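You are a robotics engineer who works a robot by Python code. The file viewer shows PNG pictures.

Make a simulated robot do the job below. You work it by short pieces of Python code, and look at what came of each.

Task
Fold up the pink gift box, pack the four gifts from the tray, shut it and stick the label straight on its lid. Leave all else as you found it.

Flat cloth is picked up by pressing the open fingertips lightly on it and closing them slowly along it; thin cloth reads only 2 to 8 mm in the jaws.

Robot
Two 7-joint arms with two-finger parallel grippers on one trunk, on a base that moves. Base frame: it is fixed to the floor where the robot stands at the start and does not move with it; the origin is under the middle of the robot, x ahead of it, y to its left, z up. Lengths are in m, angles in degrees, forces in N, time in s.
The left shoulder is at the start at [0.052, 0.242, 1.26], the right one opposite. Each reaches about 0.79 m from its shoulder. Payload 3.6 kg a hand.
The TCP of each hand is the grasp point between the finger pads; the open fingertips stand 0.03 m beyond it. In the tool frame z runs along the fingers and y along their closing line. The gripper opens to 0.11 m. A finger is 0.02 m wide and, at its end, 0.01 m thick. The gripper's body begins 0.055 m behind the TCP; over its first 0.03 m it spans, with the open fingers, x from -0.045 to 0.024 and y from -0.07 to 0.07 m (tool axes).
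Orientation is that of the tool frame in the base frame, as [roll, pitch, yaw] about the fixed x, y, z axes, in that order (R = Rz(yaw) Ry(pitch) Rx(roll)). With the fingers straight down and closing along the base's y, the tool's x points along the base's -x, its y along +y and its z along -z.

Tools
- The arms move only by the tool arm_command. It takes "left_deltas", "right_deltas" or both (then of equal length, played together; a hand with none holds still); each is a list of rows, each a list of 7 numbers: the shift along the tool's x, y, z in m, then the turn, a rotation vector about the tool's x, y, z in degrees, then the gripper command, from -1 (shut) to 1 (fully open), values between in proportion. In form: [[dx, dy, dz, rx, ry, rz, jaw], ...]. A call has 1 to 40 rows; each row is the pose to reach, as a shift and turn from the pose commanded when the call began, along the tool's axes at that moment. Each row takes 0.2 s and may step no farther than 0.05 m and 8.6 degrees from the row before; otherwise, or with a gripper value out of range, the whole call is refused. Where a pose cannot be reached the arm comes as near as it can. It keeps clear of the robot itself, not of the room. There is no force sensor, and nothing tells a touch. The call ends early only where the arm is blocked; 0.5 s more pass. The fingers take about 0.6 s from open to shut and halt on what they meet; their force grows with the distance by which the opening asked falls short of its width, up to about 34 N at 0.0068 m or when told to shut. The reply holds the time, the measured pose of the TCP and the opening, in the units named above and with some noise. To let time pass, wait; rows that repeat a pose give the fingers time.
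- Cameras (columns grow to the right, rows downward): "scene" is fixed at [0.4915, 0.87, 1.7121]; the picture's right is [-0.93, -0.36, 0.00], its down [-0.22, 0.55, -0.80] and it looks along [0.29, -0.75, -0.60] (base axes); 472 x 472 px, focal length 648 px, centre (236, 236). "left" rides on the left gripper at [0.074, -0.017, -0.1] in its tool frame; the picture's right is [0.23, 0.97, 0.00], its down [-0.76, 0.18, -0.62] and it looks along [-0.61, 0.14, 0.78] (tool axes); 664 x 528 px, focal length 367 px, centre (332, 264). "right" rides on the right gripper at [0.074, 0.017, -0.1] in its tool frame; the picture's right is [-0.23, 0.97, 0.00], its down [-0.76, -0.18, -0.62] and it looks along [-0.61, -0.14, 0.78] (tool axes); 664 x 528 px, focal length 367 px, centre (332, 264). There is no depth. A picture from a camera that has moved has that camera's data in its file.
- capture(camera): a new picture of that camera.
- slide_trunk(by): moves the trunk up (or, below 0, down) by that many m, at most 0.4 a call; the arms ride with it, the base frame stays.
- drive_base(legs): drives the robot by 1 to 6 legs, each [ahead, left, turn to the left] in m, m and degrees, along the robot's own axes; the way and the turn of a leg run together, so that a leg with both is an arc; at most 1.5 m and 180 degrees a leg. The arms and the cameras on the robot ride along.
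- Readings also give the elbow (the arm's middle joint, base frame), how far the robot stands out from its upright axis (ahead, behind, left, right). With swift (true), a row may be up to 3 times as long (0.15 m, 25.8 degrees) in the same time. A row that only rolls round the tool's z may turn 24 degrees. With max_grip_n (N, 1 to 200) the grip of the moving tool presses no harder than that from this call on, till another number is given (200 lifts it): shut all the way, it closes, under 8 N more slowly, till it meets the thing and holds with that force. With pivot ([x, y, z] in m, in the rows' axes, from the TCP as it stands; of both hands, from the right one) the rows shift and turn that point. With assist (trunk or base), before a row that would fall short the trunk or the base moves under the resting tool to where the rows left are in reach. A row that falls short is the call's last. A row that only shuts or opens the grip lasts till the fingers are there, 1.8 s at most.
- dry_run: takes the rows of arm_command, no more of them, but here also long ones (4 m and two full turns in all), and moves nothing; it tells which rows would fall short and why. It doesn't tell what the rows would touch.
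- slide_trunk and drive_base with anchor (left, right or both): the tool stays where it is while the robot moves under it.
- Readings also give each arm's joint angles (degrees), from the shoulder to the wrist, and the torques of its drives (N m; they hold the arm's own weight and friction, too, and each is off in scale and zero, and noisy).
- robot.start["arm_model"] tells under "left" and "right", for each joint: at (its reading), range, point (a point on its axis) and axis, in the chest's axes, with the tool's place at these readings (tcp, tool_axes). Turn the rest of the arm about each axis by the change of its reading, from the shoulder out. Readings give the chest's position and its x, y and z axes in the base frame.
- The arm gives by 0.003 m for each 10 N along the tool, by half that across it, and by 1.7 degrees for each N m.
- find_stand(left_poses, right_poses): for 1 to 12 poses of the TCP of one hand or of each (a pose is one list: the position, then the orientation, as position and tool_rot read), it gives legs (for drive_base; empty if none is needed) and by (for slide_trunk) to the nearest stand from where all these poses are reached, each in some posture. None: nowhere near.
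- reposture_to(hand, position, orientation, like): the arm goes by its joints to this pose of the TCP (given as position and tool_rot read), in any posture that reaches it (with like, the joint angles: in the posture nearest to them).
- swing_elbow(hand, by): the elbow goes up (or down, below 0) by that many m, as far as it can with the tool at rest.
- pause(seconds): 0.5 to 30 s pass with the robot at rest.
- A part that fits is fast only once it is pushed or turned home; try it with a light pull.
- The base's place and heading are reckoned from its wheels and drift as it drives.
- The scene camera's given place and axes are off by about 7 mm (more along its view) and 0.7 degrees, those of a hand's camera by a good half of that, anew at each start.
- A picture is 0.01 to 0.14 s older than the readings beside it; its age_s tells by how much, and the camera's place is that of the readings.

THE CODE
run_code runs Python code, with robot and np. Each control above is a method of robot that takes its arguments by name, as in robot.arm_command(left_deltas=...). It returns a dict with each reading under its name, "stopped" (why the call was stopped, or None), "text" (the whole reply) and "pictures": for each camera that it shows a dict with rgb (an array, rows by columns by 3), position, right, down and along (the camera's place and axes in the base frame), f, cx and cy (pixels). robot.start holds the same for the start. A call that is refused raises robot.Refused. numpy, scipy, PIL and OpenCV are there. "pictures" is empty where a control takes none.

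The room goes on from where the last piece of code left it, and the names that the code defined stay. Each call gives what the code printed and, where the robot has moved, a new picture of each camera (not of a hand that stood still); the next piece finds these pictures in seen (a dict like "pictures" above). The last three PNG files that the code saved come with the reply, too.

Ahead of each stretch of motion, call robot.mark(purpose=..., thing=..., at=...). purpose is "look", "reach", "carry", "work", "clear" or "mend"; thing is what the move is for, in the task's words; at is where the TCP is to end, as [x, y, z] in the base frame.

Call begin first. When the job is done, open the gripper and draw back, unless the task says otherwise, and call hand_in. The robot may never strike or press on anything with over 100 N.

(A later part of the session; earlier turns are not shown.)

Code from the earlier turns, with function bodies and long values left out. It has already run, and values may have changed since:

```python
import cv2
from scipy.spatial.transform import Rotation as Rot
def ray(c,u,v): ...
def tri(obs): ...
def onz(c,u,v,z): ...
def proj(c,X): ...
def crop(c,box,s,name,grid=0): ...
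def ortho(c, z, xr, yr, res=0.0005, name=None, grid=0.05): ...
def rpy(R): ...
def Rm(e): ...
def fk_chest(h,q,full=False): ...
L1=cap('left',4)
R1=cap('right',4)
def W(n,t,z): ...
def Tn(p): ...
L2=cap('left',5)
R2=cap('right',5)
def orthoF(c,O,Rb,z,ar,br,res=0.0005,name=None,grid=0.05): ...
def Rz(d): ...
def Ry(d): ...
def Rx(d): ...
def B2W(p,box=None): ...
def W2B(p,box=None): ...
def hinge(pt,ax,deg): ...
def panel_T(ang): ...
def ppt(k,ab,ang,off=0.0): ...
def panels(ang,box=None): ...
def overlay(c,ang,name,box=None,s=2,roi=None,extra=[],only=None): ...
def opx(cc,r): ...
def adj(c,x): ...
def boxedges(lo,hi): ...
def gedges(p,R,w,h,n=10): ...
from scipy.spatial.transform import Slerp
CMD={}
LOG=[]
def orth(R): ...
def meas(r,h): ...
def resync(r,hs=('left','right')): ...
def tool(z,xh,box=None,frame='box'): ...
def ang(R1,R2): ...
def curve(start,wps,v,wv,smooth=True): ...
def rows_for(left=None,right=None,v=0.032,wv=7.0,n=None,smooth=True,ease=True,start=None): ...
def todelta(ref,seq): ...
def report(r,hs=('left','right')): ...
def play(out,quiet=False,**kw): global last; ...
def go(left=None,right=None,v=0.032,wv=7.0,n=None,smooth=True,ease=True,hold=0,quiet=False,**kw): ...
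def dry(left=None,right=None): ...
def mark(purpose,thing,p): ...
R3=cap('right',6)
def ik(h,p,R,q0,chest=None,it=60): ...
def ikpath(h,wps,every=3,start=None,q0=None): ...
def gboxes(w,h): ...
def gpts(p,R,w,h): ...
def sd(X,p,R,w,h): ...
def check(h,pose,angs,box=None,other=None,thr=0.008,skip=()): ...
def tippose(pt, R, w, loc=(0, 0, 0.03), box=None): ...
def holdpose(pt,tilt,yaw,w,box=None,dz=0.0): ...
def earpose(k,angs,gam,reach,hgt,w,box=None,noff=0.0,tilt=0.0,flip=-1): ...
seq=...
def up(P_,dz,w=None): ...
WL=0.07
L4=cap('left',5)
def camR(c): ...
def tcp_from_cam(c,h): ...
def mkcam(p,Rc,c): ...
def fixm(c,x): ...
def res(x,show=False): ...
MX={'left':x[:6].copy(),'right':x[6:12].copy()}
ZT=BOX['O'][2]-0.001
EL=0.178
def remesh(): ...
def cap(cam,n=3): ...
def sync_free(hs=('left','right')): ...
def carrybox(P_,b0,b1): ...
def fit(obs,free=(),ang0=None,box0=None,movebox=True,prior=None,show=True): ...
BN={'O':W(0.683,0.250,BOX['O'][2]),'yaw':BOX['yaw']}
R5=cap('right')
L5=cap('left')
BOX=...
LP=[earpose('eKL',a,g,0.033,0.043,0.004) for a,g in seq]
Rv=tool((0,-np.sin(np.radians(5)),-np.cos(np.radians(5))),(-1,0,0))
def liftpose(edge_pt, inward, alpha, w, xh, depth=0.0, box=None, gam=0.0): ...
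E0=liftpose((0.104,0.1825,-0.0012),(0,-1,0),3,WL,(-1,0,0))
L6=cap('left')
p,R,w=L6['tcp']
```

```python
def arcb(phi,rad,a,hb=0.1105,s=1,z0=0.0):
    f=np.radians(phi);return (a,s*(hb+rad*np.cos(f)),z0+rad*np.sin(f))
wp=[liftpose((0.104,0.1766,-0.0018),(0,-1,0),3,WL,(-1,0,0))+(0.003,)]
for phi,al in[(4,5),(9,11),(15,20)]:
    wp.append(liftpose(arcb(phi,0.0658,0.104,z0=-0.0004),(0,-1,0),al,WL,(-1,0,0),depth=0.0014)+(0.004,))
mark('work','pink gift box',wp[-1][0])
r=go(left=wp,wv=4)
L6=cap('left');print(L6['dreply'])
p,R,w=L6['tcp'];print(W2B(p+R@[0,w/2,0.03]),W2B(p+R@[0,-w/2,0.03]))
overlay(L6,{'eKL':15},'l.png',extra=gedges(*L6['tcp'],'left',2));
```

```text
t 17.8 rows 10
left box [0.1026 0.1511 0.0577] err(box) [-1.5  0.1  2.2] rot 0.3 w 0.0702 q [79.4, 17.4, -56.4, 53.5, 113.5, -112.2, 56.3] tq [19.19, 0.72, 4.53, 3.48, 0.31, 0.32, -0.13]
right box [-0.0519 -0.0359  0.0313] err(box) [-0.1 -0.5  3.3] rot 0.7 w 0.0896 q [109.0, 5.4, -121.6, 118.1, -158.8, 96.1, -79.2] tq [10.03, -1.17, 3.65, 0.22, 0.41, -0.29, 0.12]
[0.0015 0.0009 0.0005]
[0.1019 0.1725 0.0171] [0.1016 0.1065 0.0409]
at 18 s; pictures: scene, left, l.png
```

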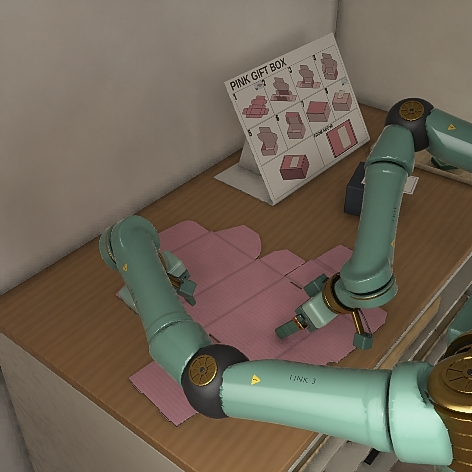

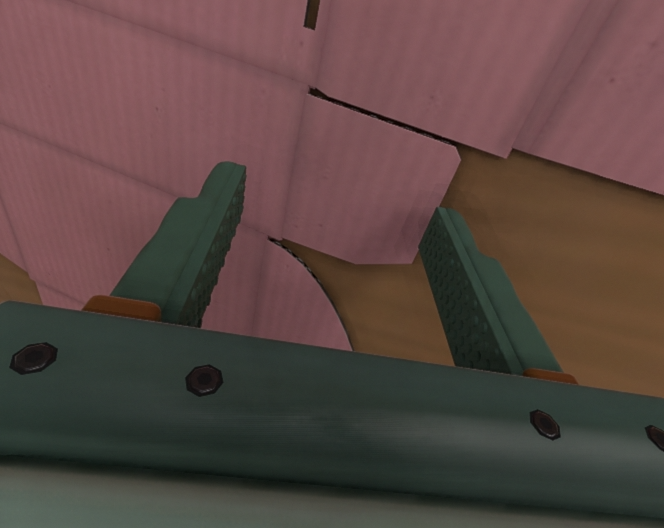

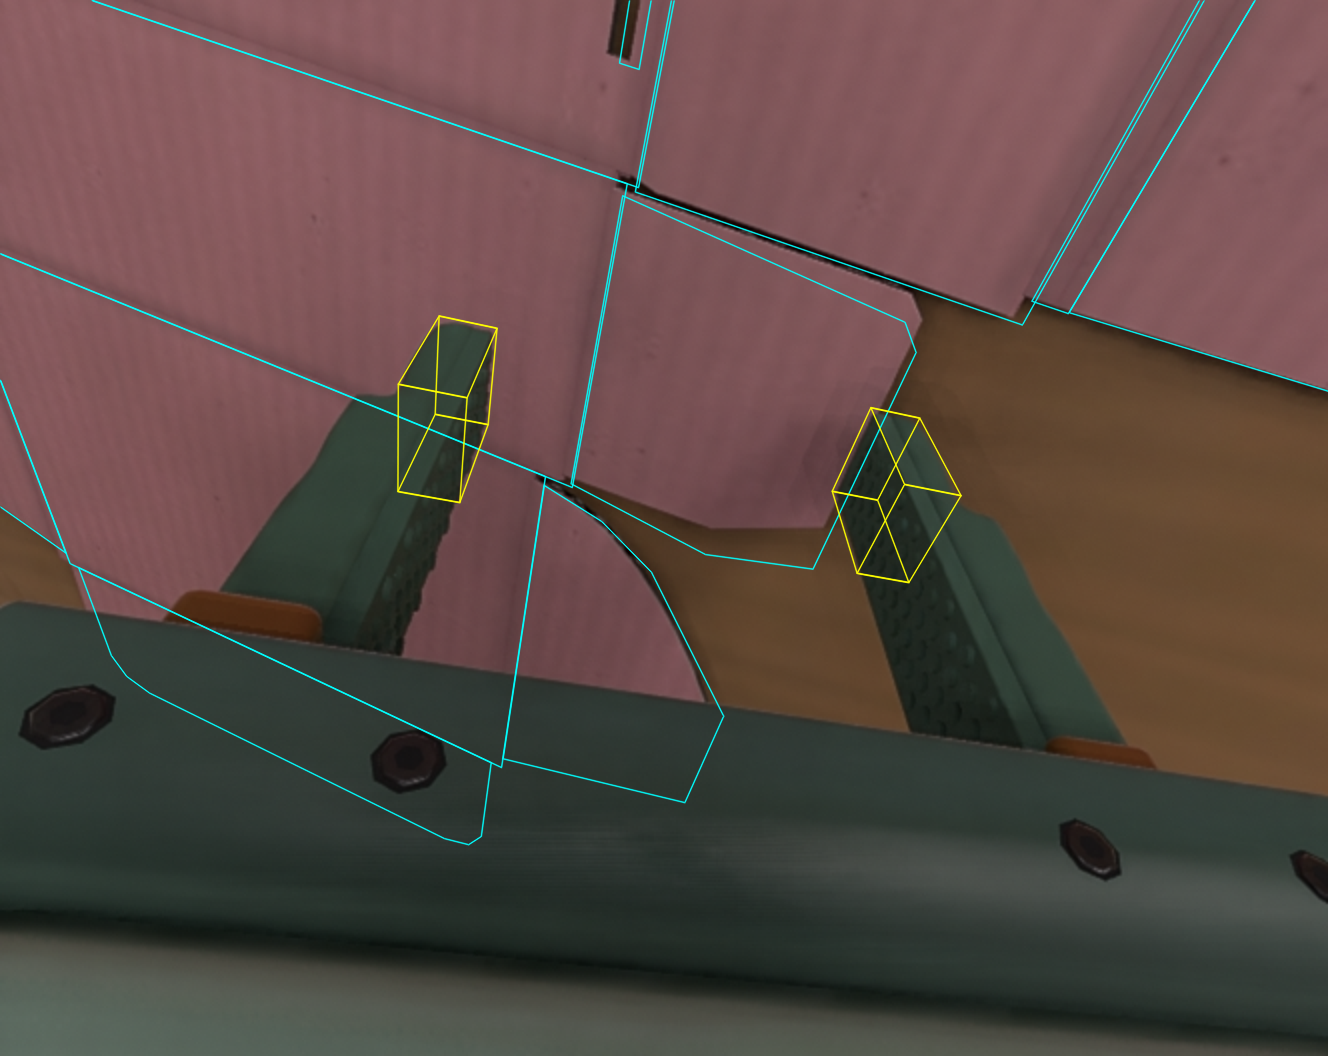

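```python
R6=cap('right');S6=cap('scene',4)
def flow(c0,c1,pts,win=21):
    g0=cv2.cvtColor(c0['rgb'],cv2.COLOR_RGB2GRAY);g1=cv2.cvtColor(c1['rgb'],cv2.COLOR_RGB2GRAY)
    p0=np.float32(pts).reshape(-1,1,2);p1,st,er=cv2.calcOpticalFlowPyrLK(g0,g1,p0,None,winSize=(win,win),maxLevel=2)
    return (p1-p0).reshape(-1,2)
print(flow(R5,R6,[(116,210),(160,235),(597,196),(571,214),(55,186),(245,298),(75,360)]))
overlay(S6,{},'s.png',s=4,roi=(90,190,390,430))
print(fit([(L6,'base',(.0527,.1073),(309.5,28.5)),(L6,'oL',(.0735,.1928),(508,158.5)),(L6,'eKL',(.079,EL),(461,160.5)),(L6,'eKL',(.132,EL),(412.5,263.5)),(L6,'eKL',(.145,.153),(355,264))],free=['eKL']))
print(LOG[-1]['chest position'],LOG[-2]['chest position'],LOG[-1]['robot x, y, heading'],LOG[-2]['robot x, y, heading'])
```

```text
[[-0.2933  0.1566]
 [-0.1995  0.3404]
 [-0.547   0.9666]
 [-0.4113  0.9047]
 [-0.1818 -0.0764]
 [-0.3209  0.8954]
 [ 2.7025  0.6429]]
box [0.6975 0.2526 0.8619] -25.97 shift [-2.5016 -0.8504] {'eKL': 1.0} res [1.  1.6 0.8 0.7 1.6]
({'O': array([0.7409, 0.0376, 0.8619]), 'yaw': np.float64(-25.967411516182796)}, {'eKL': np.float64(0.9871694217377206)})
[0.3193, 0.1529, 1.1651] [0.3195, 0.153, 1.1651] [0.2624, 0.1685, -15.9] [0.2624, 0.1685, -15.9]
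at 18 s; pictures: s.png
```

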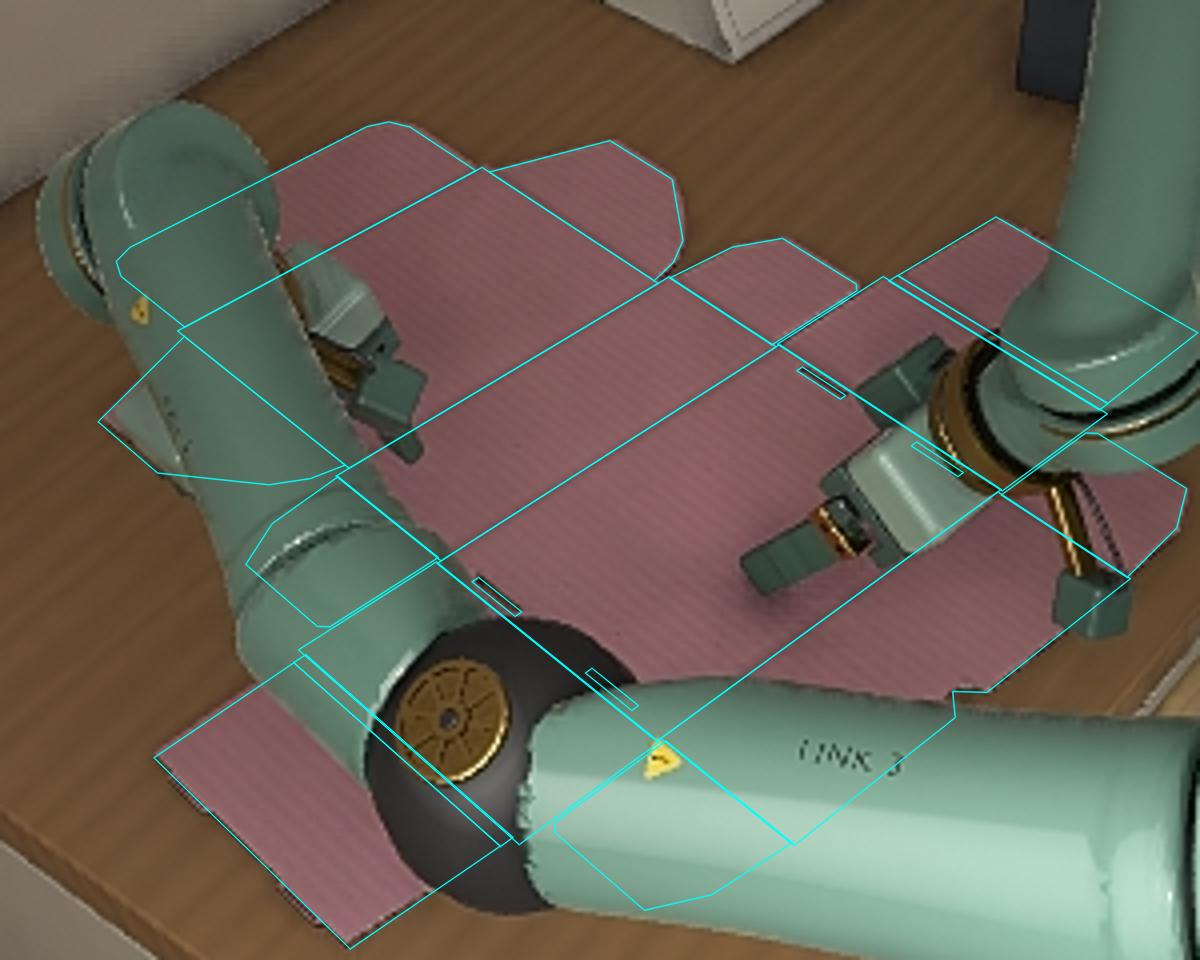

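```python
BOX={'O':B2W((-0.0005,-0.0017,0)),'yaw':BOX['yaw']-0.1}
E0=liftpose((0.105,0.1815,-0.0026),(0,-1,0),3,WL,(-1,0,0))
mark('mend','pink gift box',E0[0])
r=go(left=[up(E0,0.006),E0+(0.004,)],right=[up(CMD['right'],-0.002)],v=0.012,wv=6)
mark('work','pink gift box',E0[0]+[0,0,0.014])
E1=(E0[0],E0[1],WL-0.018)
r=play({'left':[E1]*3},max_grip_n=3)
L6=cap('left');overlay(L6,{},'l0.png',s=5,roi=(300,130,540,330),extra=gedges(*L6['tcp'],'left',2));
r=go(left=[up(E1,0.004)+(0.002,),up(E1,0.014)+(0.004,)],ease=False)
L6=cap('left');print(L6['dreply'])
p,R,w=L6['tcp'];print(W2B(p+R@[0,w/2,0.03]),W2B(p+R@[0,-w/2,0.03]))
overlay(L6,{'eKL':11},'l.png',extra=gedges(*L6['tcp'],'left',2));
```

```text
t 19.3 rows 6
left box [0.1052 0.1483 0.0302] err(box) [0.1 0.1 1. ] rot 0.4 w 0.0700 q [81.0, 12.5, -65.0, 52.6, 102.9, -114.1, 62.9] tq [19.38, -1.01, 4.14, 2.87, 0.4, 0.36, -0.11]
right box [-0.0514 -0.0343  0.0312] err(box) [-0.2 -0.5  5.2] rot 0.8 w 0.0896 q [109.0, 5.3, -121.7, 118.2, -159.0, 96.1, -79.0] tq [7.27, -0.61, 2.43, 0.87, 1.32, -0.16, 0.24]
t 24.9 rows 3
left box [0.1029 0.1498 0.0304] err(box) [-2.2  1.7  1.2] rot 0.3 w 0.0580 q [81.0, 12.6, -64.9, 52.4, 103.0, -114.2, 62.5] tq [19.3, -2.95, 4.83, 3.46, 0.86, 0.99, -0.19]
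right box [-0.0517 -0.0347  0.0312] err(box) [-0.5 -0.9  5.2] rot 0.7 w 0.0896 q [109.0, 5.4, -121.7, 118.2, -158.9, 96.2, -79.0] tq [8.18, -1.19, 2.56, 0.98, 1.01, -0.37, 0.15]
t 26.6 rows 5
left box [0.1035 0.1482 0.0447] err(box) [-1.6  0.1  1.5] rot 0.1 w 0.0518 q [82.3, 12.7, -64.7, 53.1, 105.2, -116.5, 64.3] tq [20.35, -0.67, 5.1, 2.44, 0.06, 0.13, -0.21]
right box [-0.052  -0.0341  0.0314] err(box) [-0.8 -0.3  5.4] rot 0.7 w 0.0896 q [109.0, 5.3, -121.6, 118.2, -158.8, 96.3, -79.0] tq [8.27, -1.24, 2.46, 0.49, 0.85, -0.38, 0.07]
[-0.0004  0.0015  0.    ]
[0.1044 0.1714 0.0134] [0.1043 0.1197 0.016 ]
at 27 s; pictures: scene, left, l0.png, l.png
```

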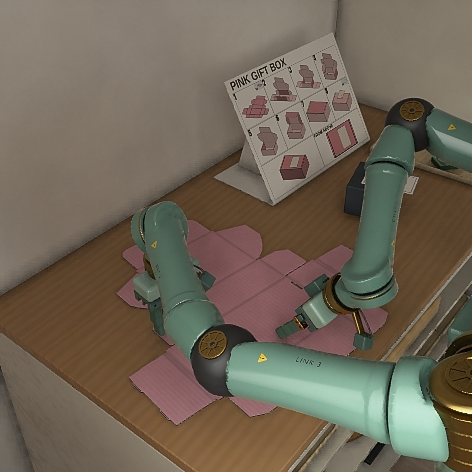

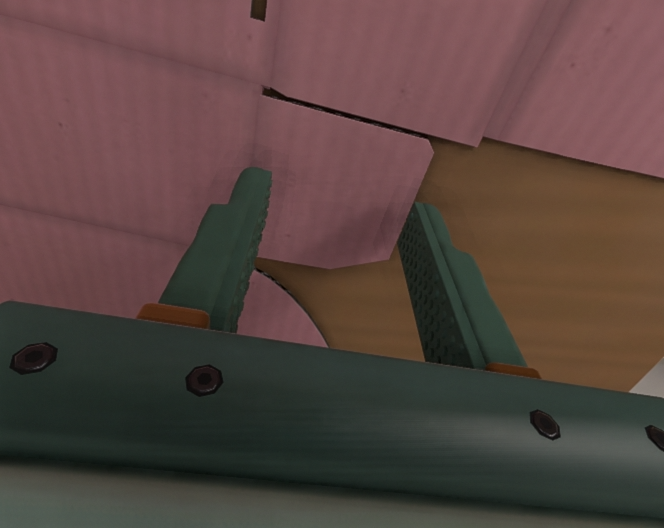

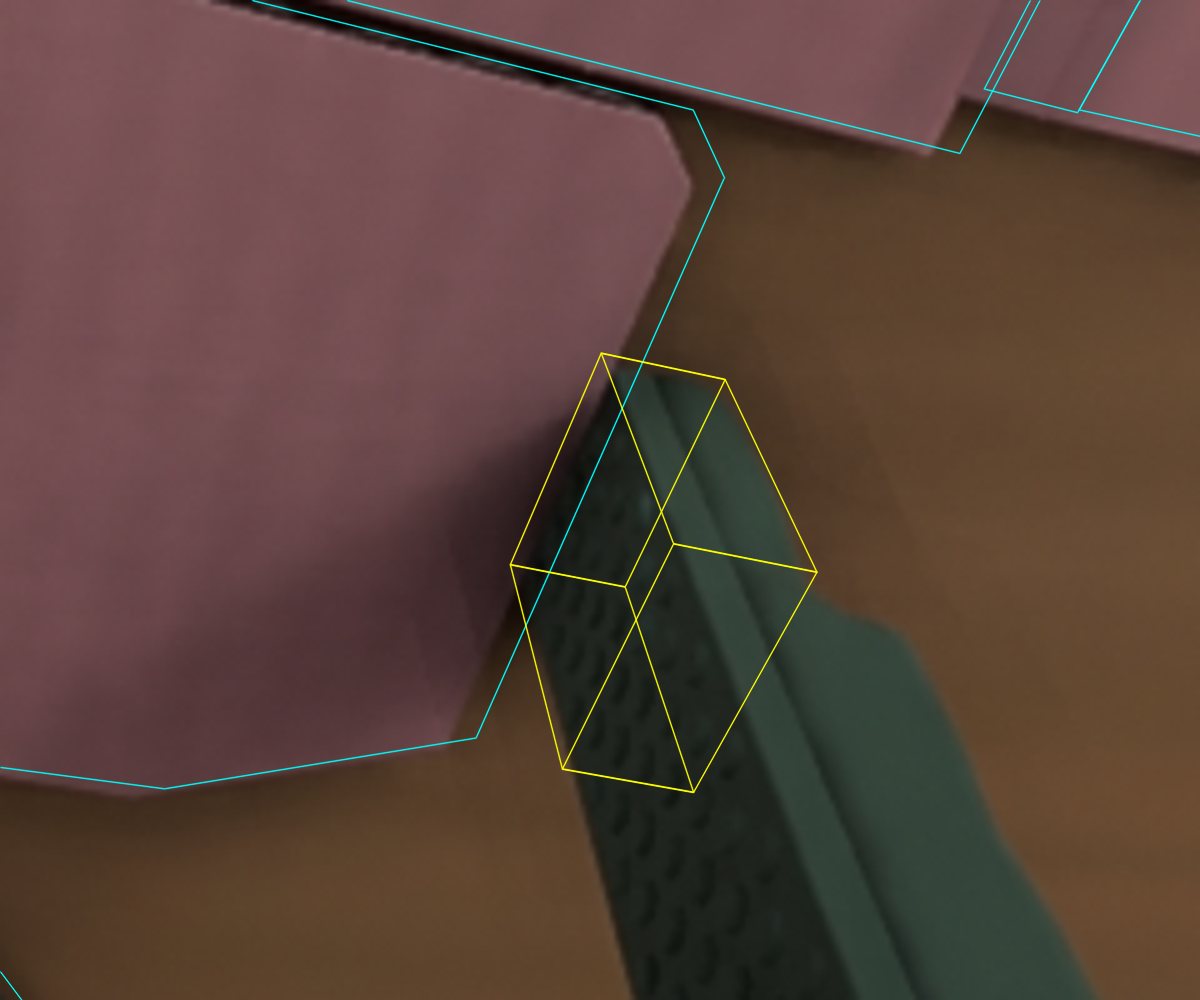

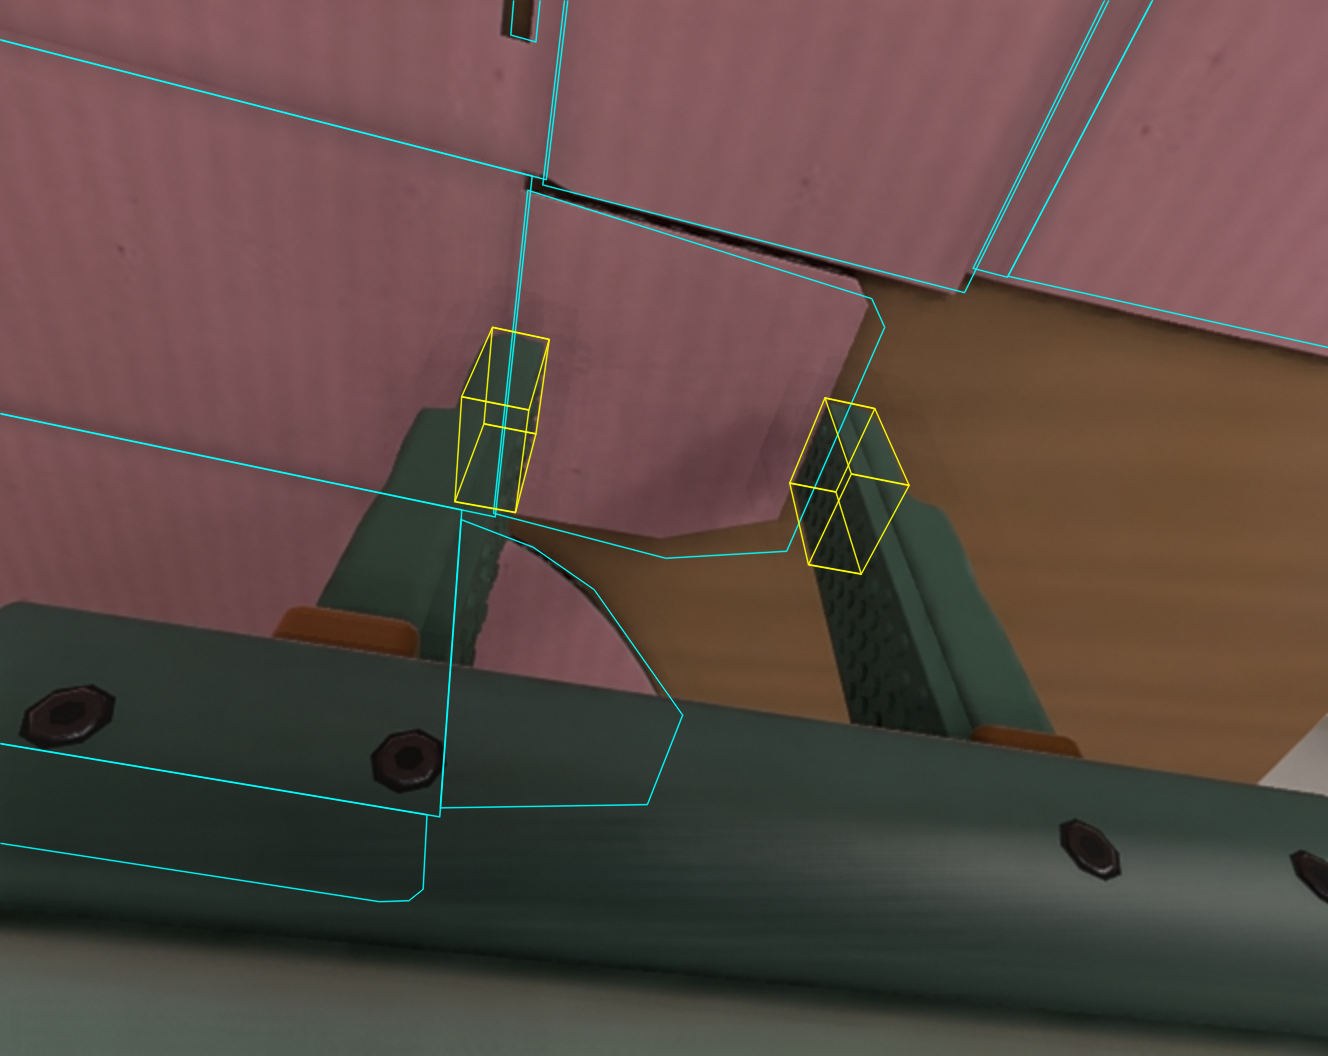

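```python
Lc2=fixm(L2,MX['left']);Lc4=fixm(L4,MX['left']);Rc2=fixm(R2,MX['right']);Lc1=fixm(L1,MX['left']);Rc1=fixm(R1,MX['right']);Rc3=fixm(R3,MX['right'])
for c,u in[(Lc2,(626,0)),(Lc2,(500,210)),(Lc2,(406,358)),(Lc4,(664,254)),(Lc4,(560,357)),(Lc1,(498,335)),(Lc1,(460,366))]: print('left edge',Tn(onz(c,*u,ZT)))
for c,u in[(Rc2,(0,28)),(Rc2,(100,2)),(Rc3,(0,12)),(Lc1,(200,185)),(Lc1,(400,283)),(Rc1,(0,163)),(Rc1,(400,195))]: print('front edge',Tn(onz(c,*u,ZT)))
print('black thing',Tn(onz(Lc2,557,117,0)),Tn(onz(Lc2,664,180,0)),tri([(Lc2,557,117),(Lc1,443,229)]))
BOX,_=fit([(L6,'base',(.0527,.1073),(258,19.5)),(L6,'oL',(.0735,.1928),(477,147.5)),(L6,'eKL',(.079,EL),(434,152)),(L6,'eKL',(.132,EL),(390,259.5)),(L6,'eKL',(.145,.153),(330,269))]+[(cap('right'),'base',(-.0527,-.1073),(116,210))][:0],free=['eKL'])
overlay(cap('scene'),{},'s.png',s=4,roi=(90,190,390,430));
```

```text
left edge [0.5825 0.5722 0.8609]
left edge [0.716  0.5741 0.8609]
left edge [0.904  0.5714 0.8609]
left edge [0.8131 0.5709 0.8609]
left edge [0.8961 0.5701 0.8609]
left edge [0.5132 0.5729 0.8609]
left edge [0.572  0.5753 0.8609]
front edge [ 0.4995 -0.1113  0.8609]
front edge [ 0.5008 -0.0302  0.8609]
front edge [ 0.5    -0.0292  0.8609]
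front edge [0.5015 0.2597 0.8609]
front edge [0.5059 0.4441 0.8609]
front edge [ 0.4927 -0.305   0.8609]
front edge [0.5    0.0631 0.8609]
black thing [0.7726 1.1337 0.    ] [0.8617 1.5945 0.    ] (array([1.0059, 0.7277, 0.1114]), [0.0598, 0.0598])
box [0.6982 0.2517 0.8619] -26.21 shift [-0.9784 -0.5636] {'eKL': -0.5} res [1.2 1.3 0.5 0.9 0.8]
at 27 s; pictures: s.png
```

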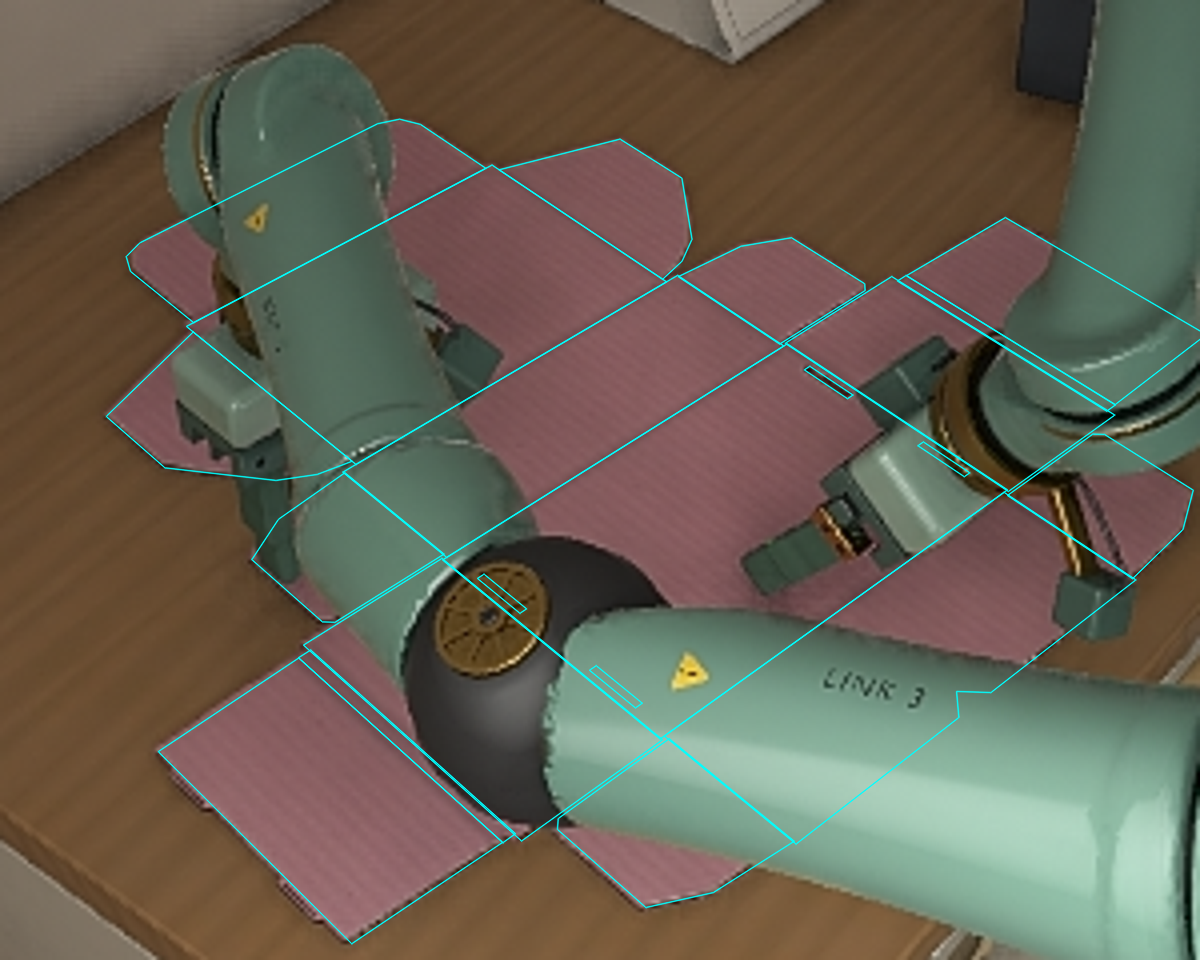

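```python
BN={'O':W(0.668,0.440,BOX['O'][2]),'yaw':-17.0}
CL=liftpose((0.0865,0.182,-0.0030),(0,-1,0),4,WL,(-1,0,0));CR=liftpose((0.0865,-0.182,-0.0030),(0,1,0),4,WL,(-1,0,0))
print('floor check',Tn(onz(Lc1,443,229,0)),Tn(onz(Lc1,600,345,0)))
ikpath('left',[CL,carrybox(CL,BOX,BN)]);ikpath('right',[up(CMD['right'],0.02),CR,carrybox(CR,BOX,BN)])
t=dry(left=[CL,CL,carrybox(CL,BOX,BN)],right=[up(CMD['right'],0.02),CR,carrybox(CR,BOX,BN)])
def mix(P1,P2,u,dz=0.0): return (P1[0]*(1-u)+P2[0]*u+np.array([0,0,dz]),Slerp([0,1],Rot.from_matrix([P1[1],P2[1]]))(u).as_matrix(),P1[2]*(1-u)+P2[2]*u)
if 'every row' in t:
    mark('reach','pink gift box',CR[0])
    r=go(left=[up(CL,0.012)],right=[mix(CMD['right'],CR,0.04,0.014),mix(CMD['right'],CR,0.6,0.025),up(CR,0.012)],max_grip_n=200)
    R7=cap('right');L7=cap('left')
    overlay(R7,{},'r.png',extra=gedges(*R7['tcp'],'right',2));overlay(L7,{},'l.png',extra=gedges(*L7['tcp'],'left',2));
```

```text
floor check [0.7777 0.9903 0.    ] [0.9099 2.0609 0.    ]
0 [  80.   15.  -65.   58.  105. -115.   66.] e0.000 elbow [0.56 0.54 1.07] wrist [0.81 0.4  1.08]
3 [  77.   25.  -65.   69.  108. -116.   69.] e0.000 elbow [0.55 0.6  1.06] wrist [0.79 0.45 1.08]
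6 [  74.   39.  -62.   77.  110. -115.   67.] e0.000 elbow [0.51 0.66 1.06] wrist [0.77 0.54 1.08]
8 [  72.   47.  -60.   78.  111. -114.   62.] e0.000 elbow [0.48 0.7  1.07] wrist [0.75 0.6  1.08]
0 [ 111.    6. -120.  119. -156.   95.  -80.] e0.000 elbow [ 0.59 -0.    1.21] wrist [0.53 0.24 1.06]
3 [ 109.   23. -116.  112. -135.   79.  -99.] e0.000 elbow [ 0.58 -0.09  1.2 ] wrist [0.62 0.17 1.08]
6 [ 105.   30. -113.   87. -106.   77. -136.] e0.000 elbow [ 0.57 -0.13  1.18] wrist [0.74 0.08 1.08]
9 [ 103.   23. -112.   77. -102.   80. -145.] e0.000 elbow [ 0.58 -0.09  1.17] wrist [0.77 0.11 1.08]
12 [ 102.    9. -110.   67. -102.   82. -144.] e0.000 elbow [ 0.6  -0.02  1.16] wrist [0.77 0.2  1.08]
14 [ 100.   -3. -109.   58. -102.   84. -144.] e0.000 elbow [0.59 0.05 1.15] wrist [0.75 0.28 1.08]
every row is in reach
t 28.8 rows 7
left box [0.0838 0.1478 0.042 ] err(box) [-2.8 -1.4  0.6] rot 0.1 w 0.0698 q [80.3, 17.0, -64.8, 62.1, 107.2, -117.2, 68.4] tq [19.56, 0.61, 5.51, 2.8, 0.03, 0.18, -0.14]
right box [ 0.0855 -0.1502  0.0415] err(box) [-1.1 -1.1  0.1] rot 0.2 w 0.0704 q [105.5, 30.1, -111.4, 85.0, -104.2, 81.0, -140.5] tq [17.26, -0.69, 6.11, -1.06, 0.01, -0.05, 0.16]
at 29 s; pictures: scene, right, left, r.png, l.png
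```

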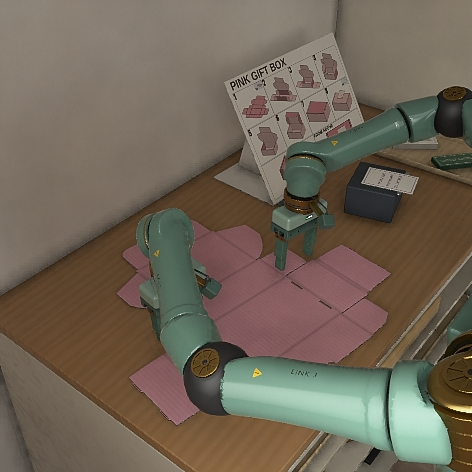

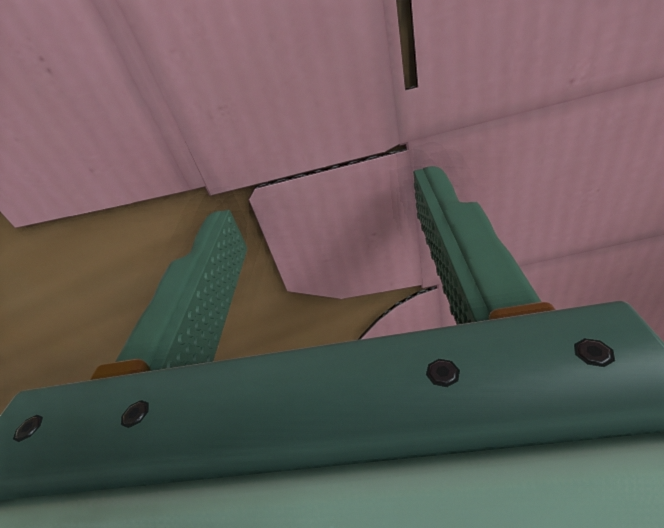

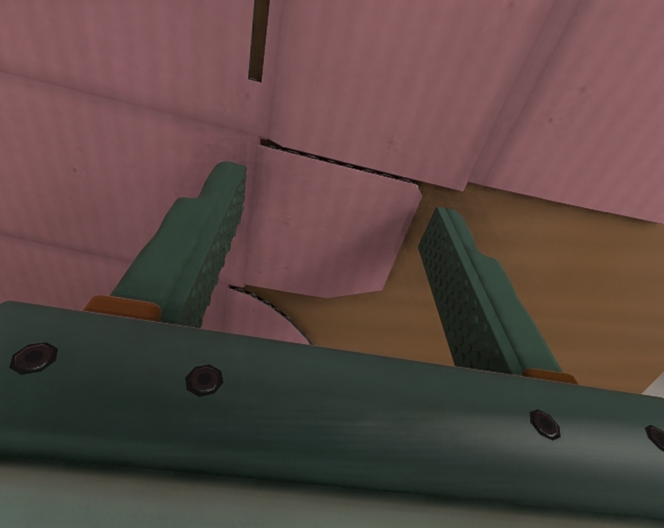

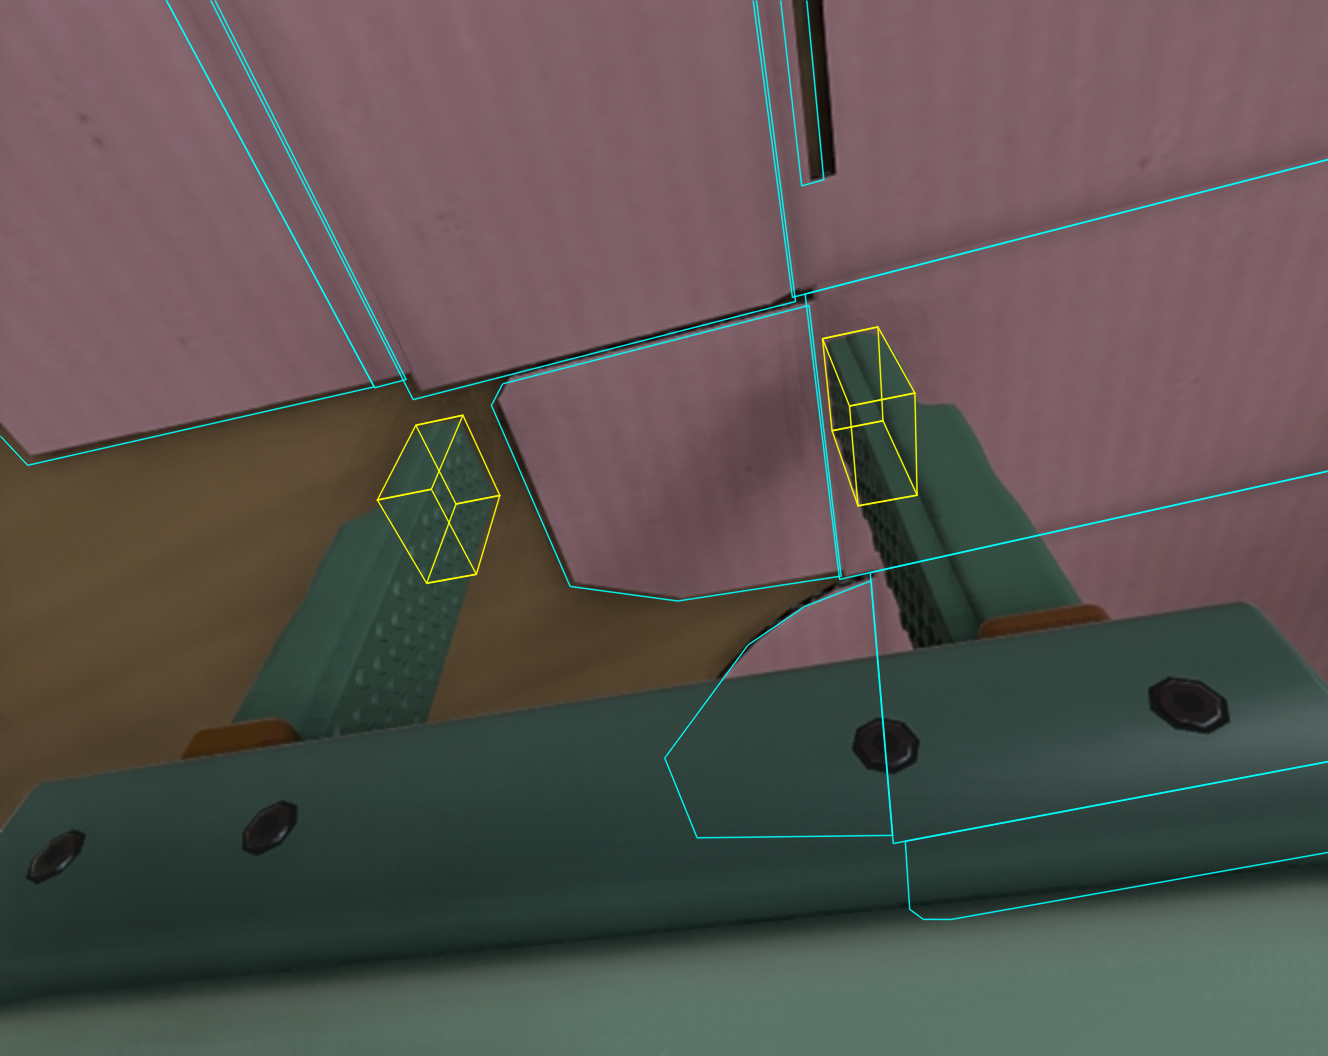

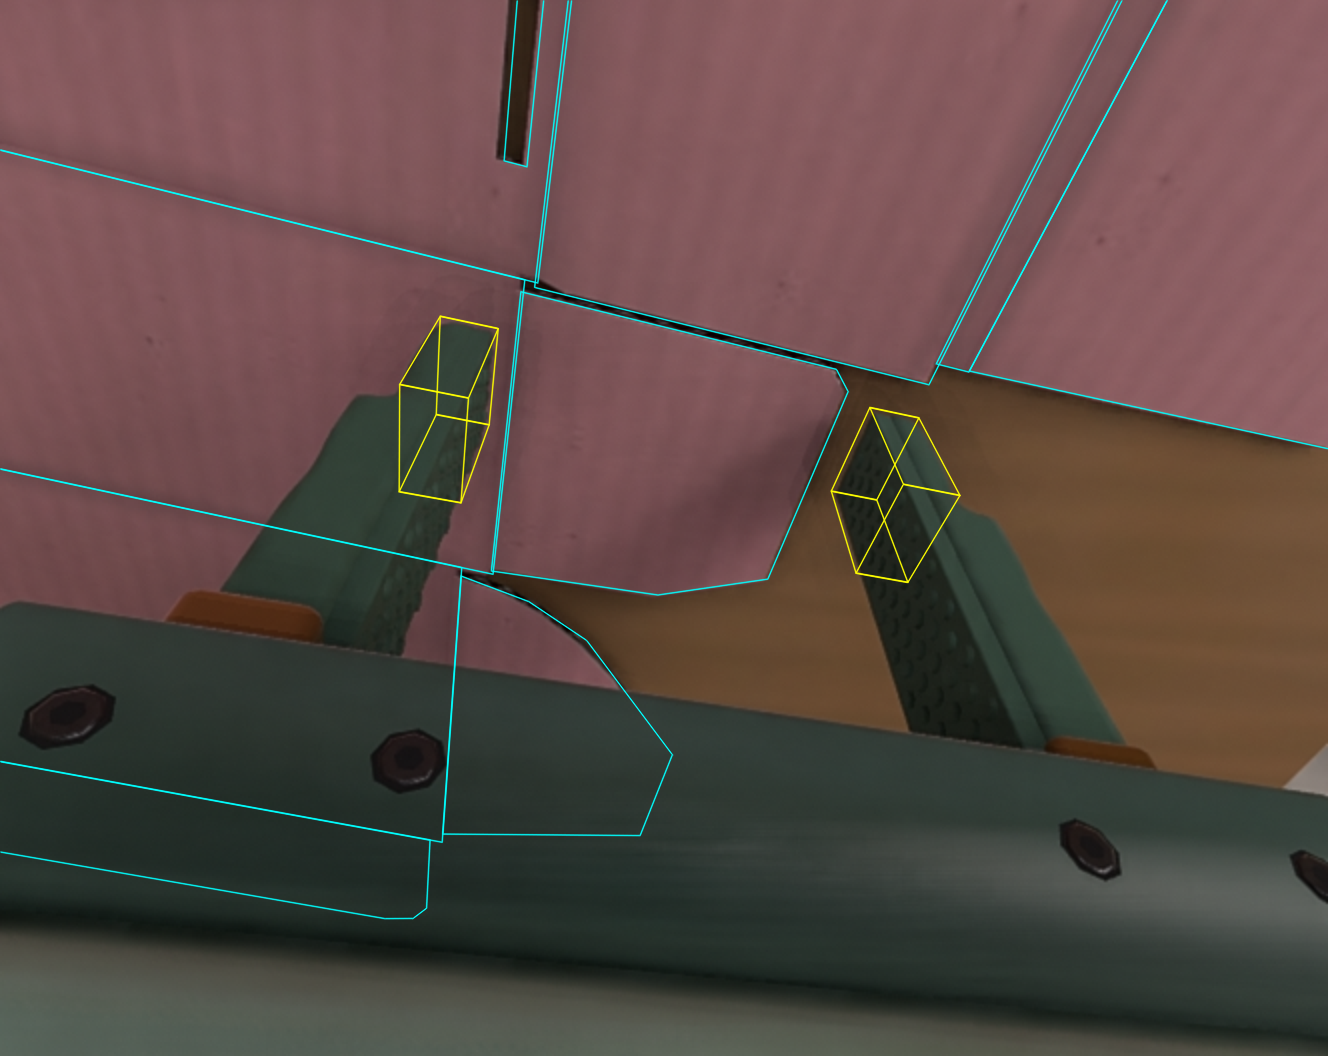

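```python
def bias(h,d): CMD[h]=(CMD[h][0]+Rz(BOX['yaw'])@np.array(d)/1000,CMD[h][1],CMD[h][2])
bias('left',(-1.7,-0.5,1.0));bias('right',(-0.7,-0.5,0.3))
CL=liftpose((0.0865,0.182,-0.0020),(0,-1,0),4,WL,(-1,0,0));CR=liftpose((0.0865,-0.182,-0.0022),(0,1,0),4,WL,(-1,0,0))
r=go(left=[CL],right=[CR],v=0.005)
def midbox(b0,b1,u): return {'O':b0['O']*(1-u)+b1['O']*u,'yaw':b0['yaw']*(1-u)+b1['yaw']*u}
def nook(bx): return liftpose((0.0837,0.1815,-0.0020),(0,-1,0),4,WL,(-1,0,0),box=bx),liftpose((0.0837,-0.1785,-0.0022),(0,1,0),4,WL,(-1,0,0),box=bx)
BM=midbox(BOX,BN,0.4);a_,b_=nook(BM)
mark('carry','pink gift box',nook(BN)[1][0])
r=go(left=[a_],right=[b_],v=0.013)
R7=cap('right');L7=cap('left')
overlay(R7,{},'r.png',box=BM,extra=gedges(*R7['tcp'],'right',2));overlay(L7,{},'l.png',box=BM,extra=gedges(*L7['tcp'],'left',2));
```

```text
t 29.9 rows 4
left box [0.0884 0.1483 0.0313] err(box) [ 1.9 -0.9  0.9] rot 0.3 w 0.0700 q [79.2, 16.5, -64.7, 60.7, 105.3, -115.4, 66.4] tq [18.27, -0.52, 4.65, 2.1, -0.09, 0.27, -0.2]
right box [ 0.085  -0.1477  0.0315] err(box) [-1.5  1.4  1.3] rot 0.2 w 0.0704 q [104.2, 29.5, -111.5, 84.0, -104.7, 79.9, -140.1] tq [15.23, -1.43, 5.1, -1.38, 0.24, 0.12, 0.14]
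t 31.9 rows 8
left box [0.0516 0.2249 0.031 ] err(box) [ 1.6 -1.3  0.6] rot 0.7 w 0.0693 q [76.1, 30.6, -63.4, 73.5, 108.2, -116.1, 68.8] tq [14.02, 3.49, 4.14, 0.83, -0.16, -0.53, -0.07]
right box [ 0.0693 -0.0682  0.0307] err(box) [ 0.3 -0.7  0.5] rot 0.3 w 0.0703 q [103.0, 17.7, -110.0, 78.5, -104.5, 80.9, -137.8] tq [17.36, -0.38, 5.73, -1.02, 0.1, -0.02, 0.16]
at 32 s; pictures: scene, right, left, r.png, l.png
```

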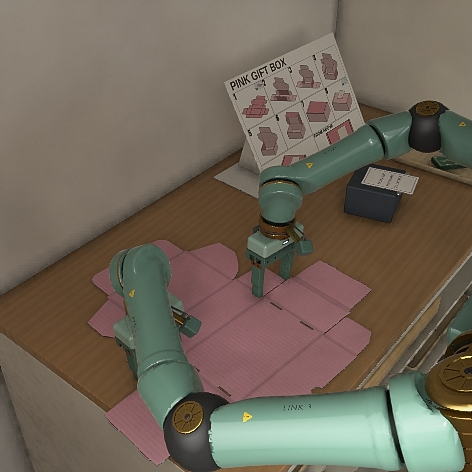

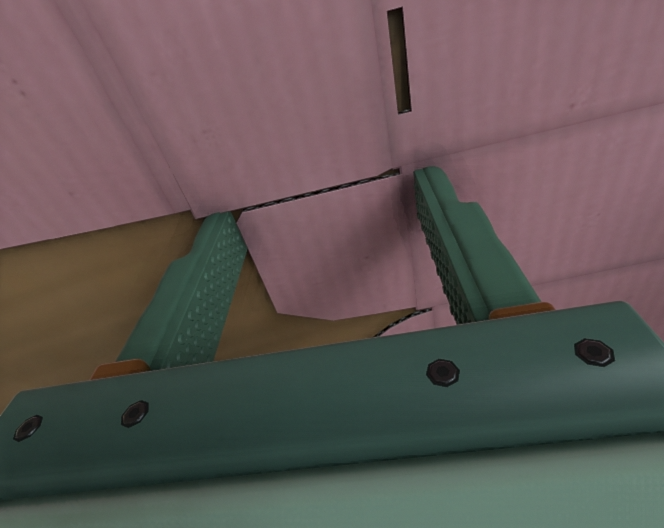

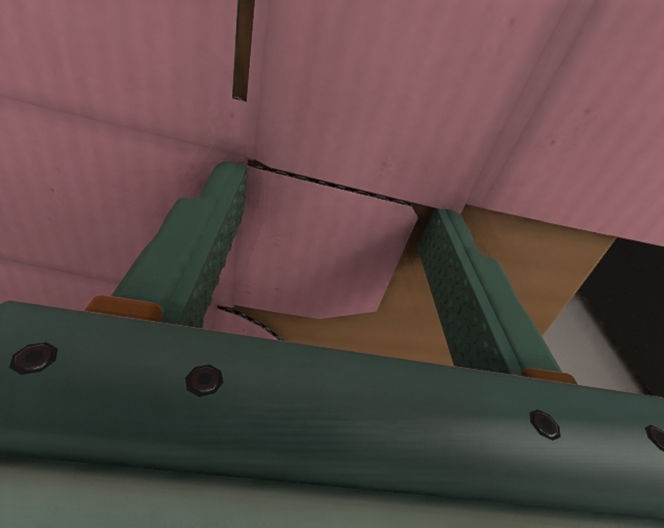

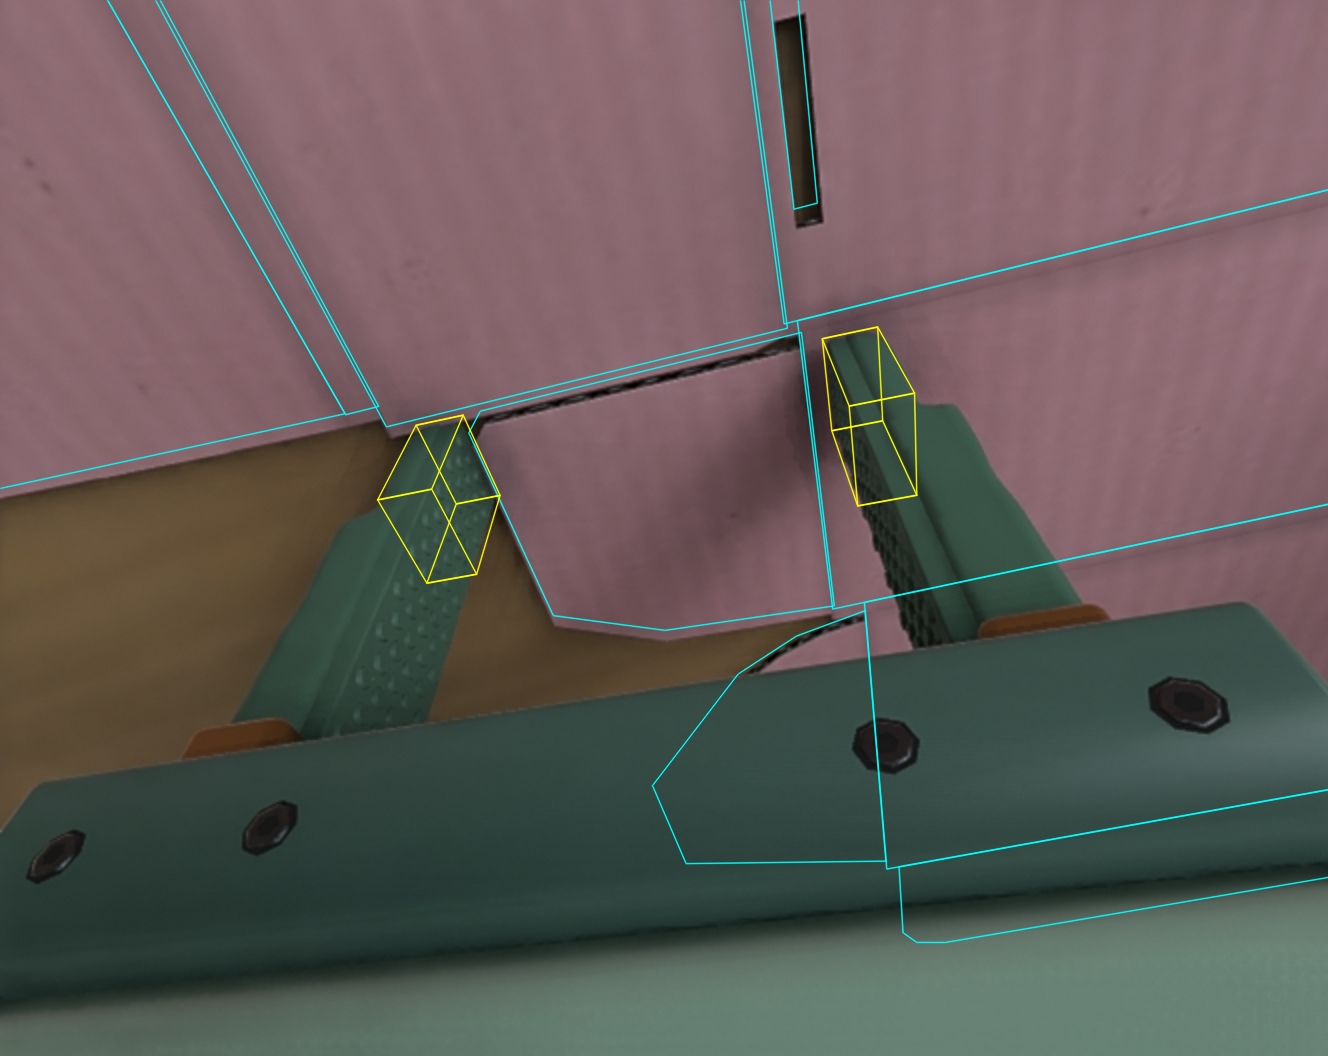

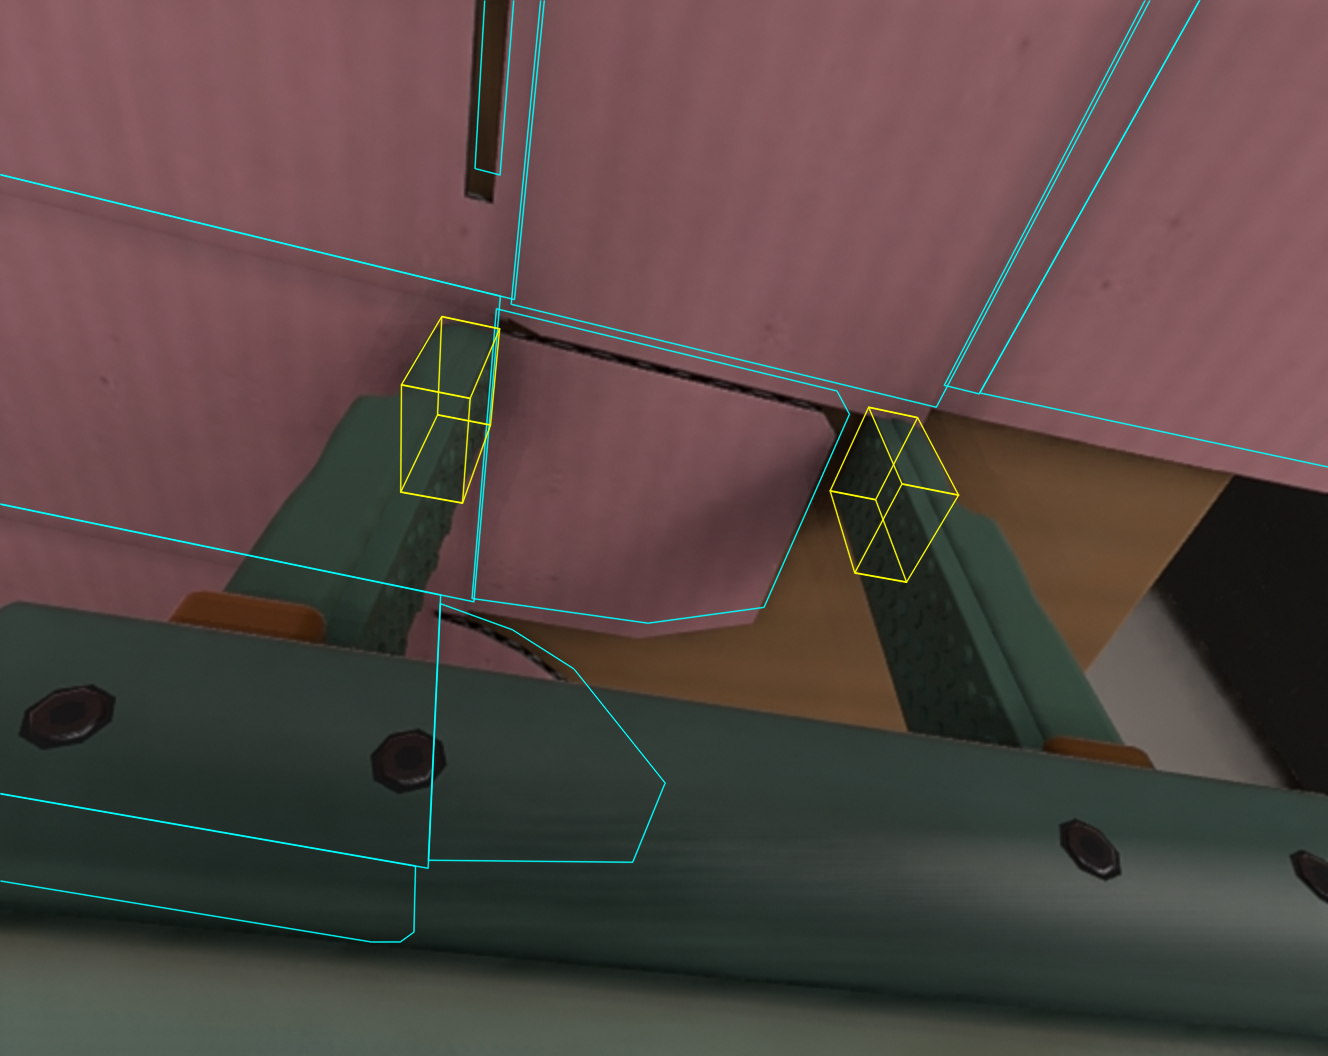

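```python
a_,b_=nook(BN)
r=go(left=[up(a_,0.0005)],right=[b_],v=0.016)
BOX=dict(BN)
R7=cap('right');L7=cap('left');S7=cap('scene')
overlay(R7,{},'r.png',extra=gedges(*R7['tcp'],'right',2));overlay(L7,{},'l.png',extra=gedges(*L7['tcp'],'left',2));
```

```text
t 34.1 rows 9
left box [-0.0013  0.3415  0.0309] err(box) [-0.3  0.3  0. ] rot 0.4 w 0.0697 q [71.8, 47.6, -59.5, 79.9, 111.5, -114.3, 62.9] tq [15.56, 3.54, 6.43, 1.95, 0.06, 0.21, -0.18]
right box [0.0447 0.05   0.0313] err(box) [-1.4 -0.7  1.1] rot 0.3 w 0.0710 q [100.5, -3.0, -108.8, 59.4, -102.1, 84.3, -142.8] tq [16.47, -2.11, 5.13, -1.38, 0.43, -0.36, 0.11]
at 34 s; pictures: scene, right, left, r.png, l.png
```

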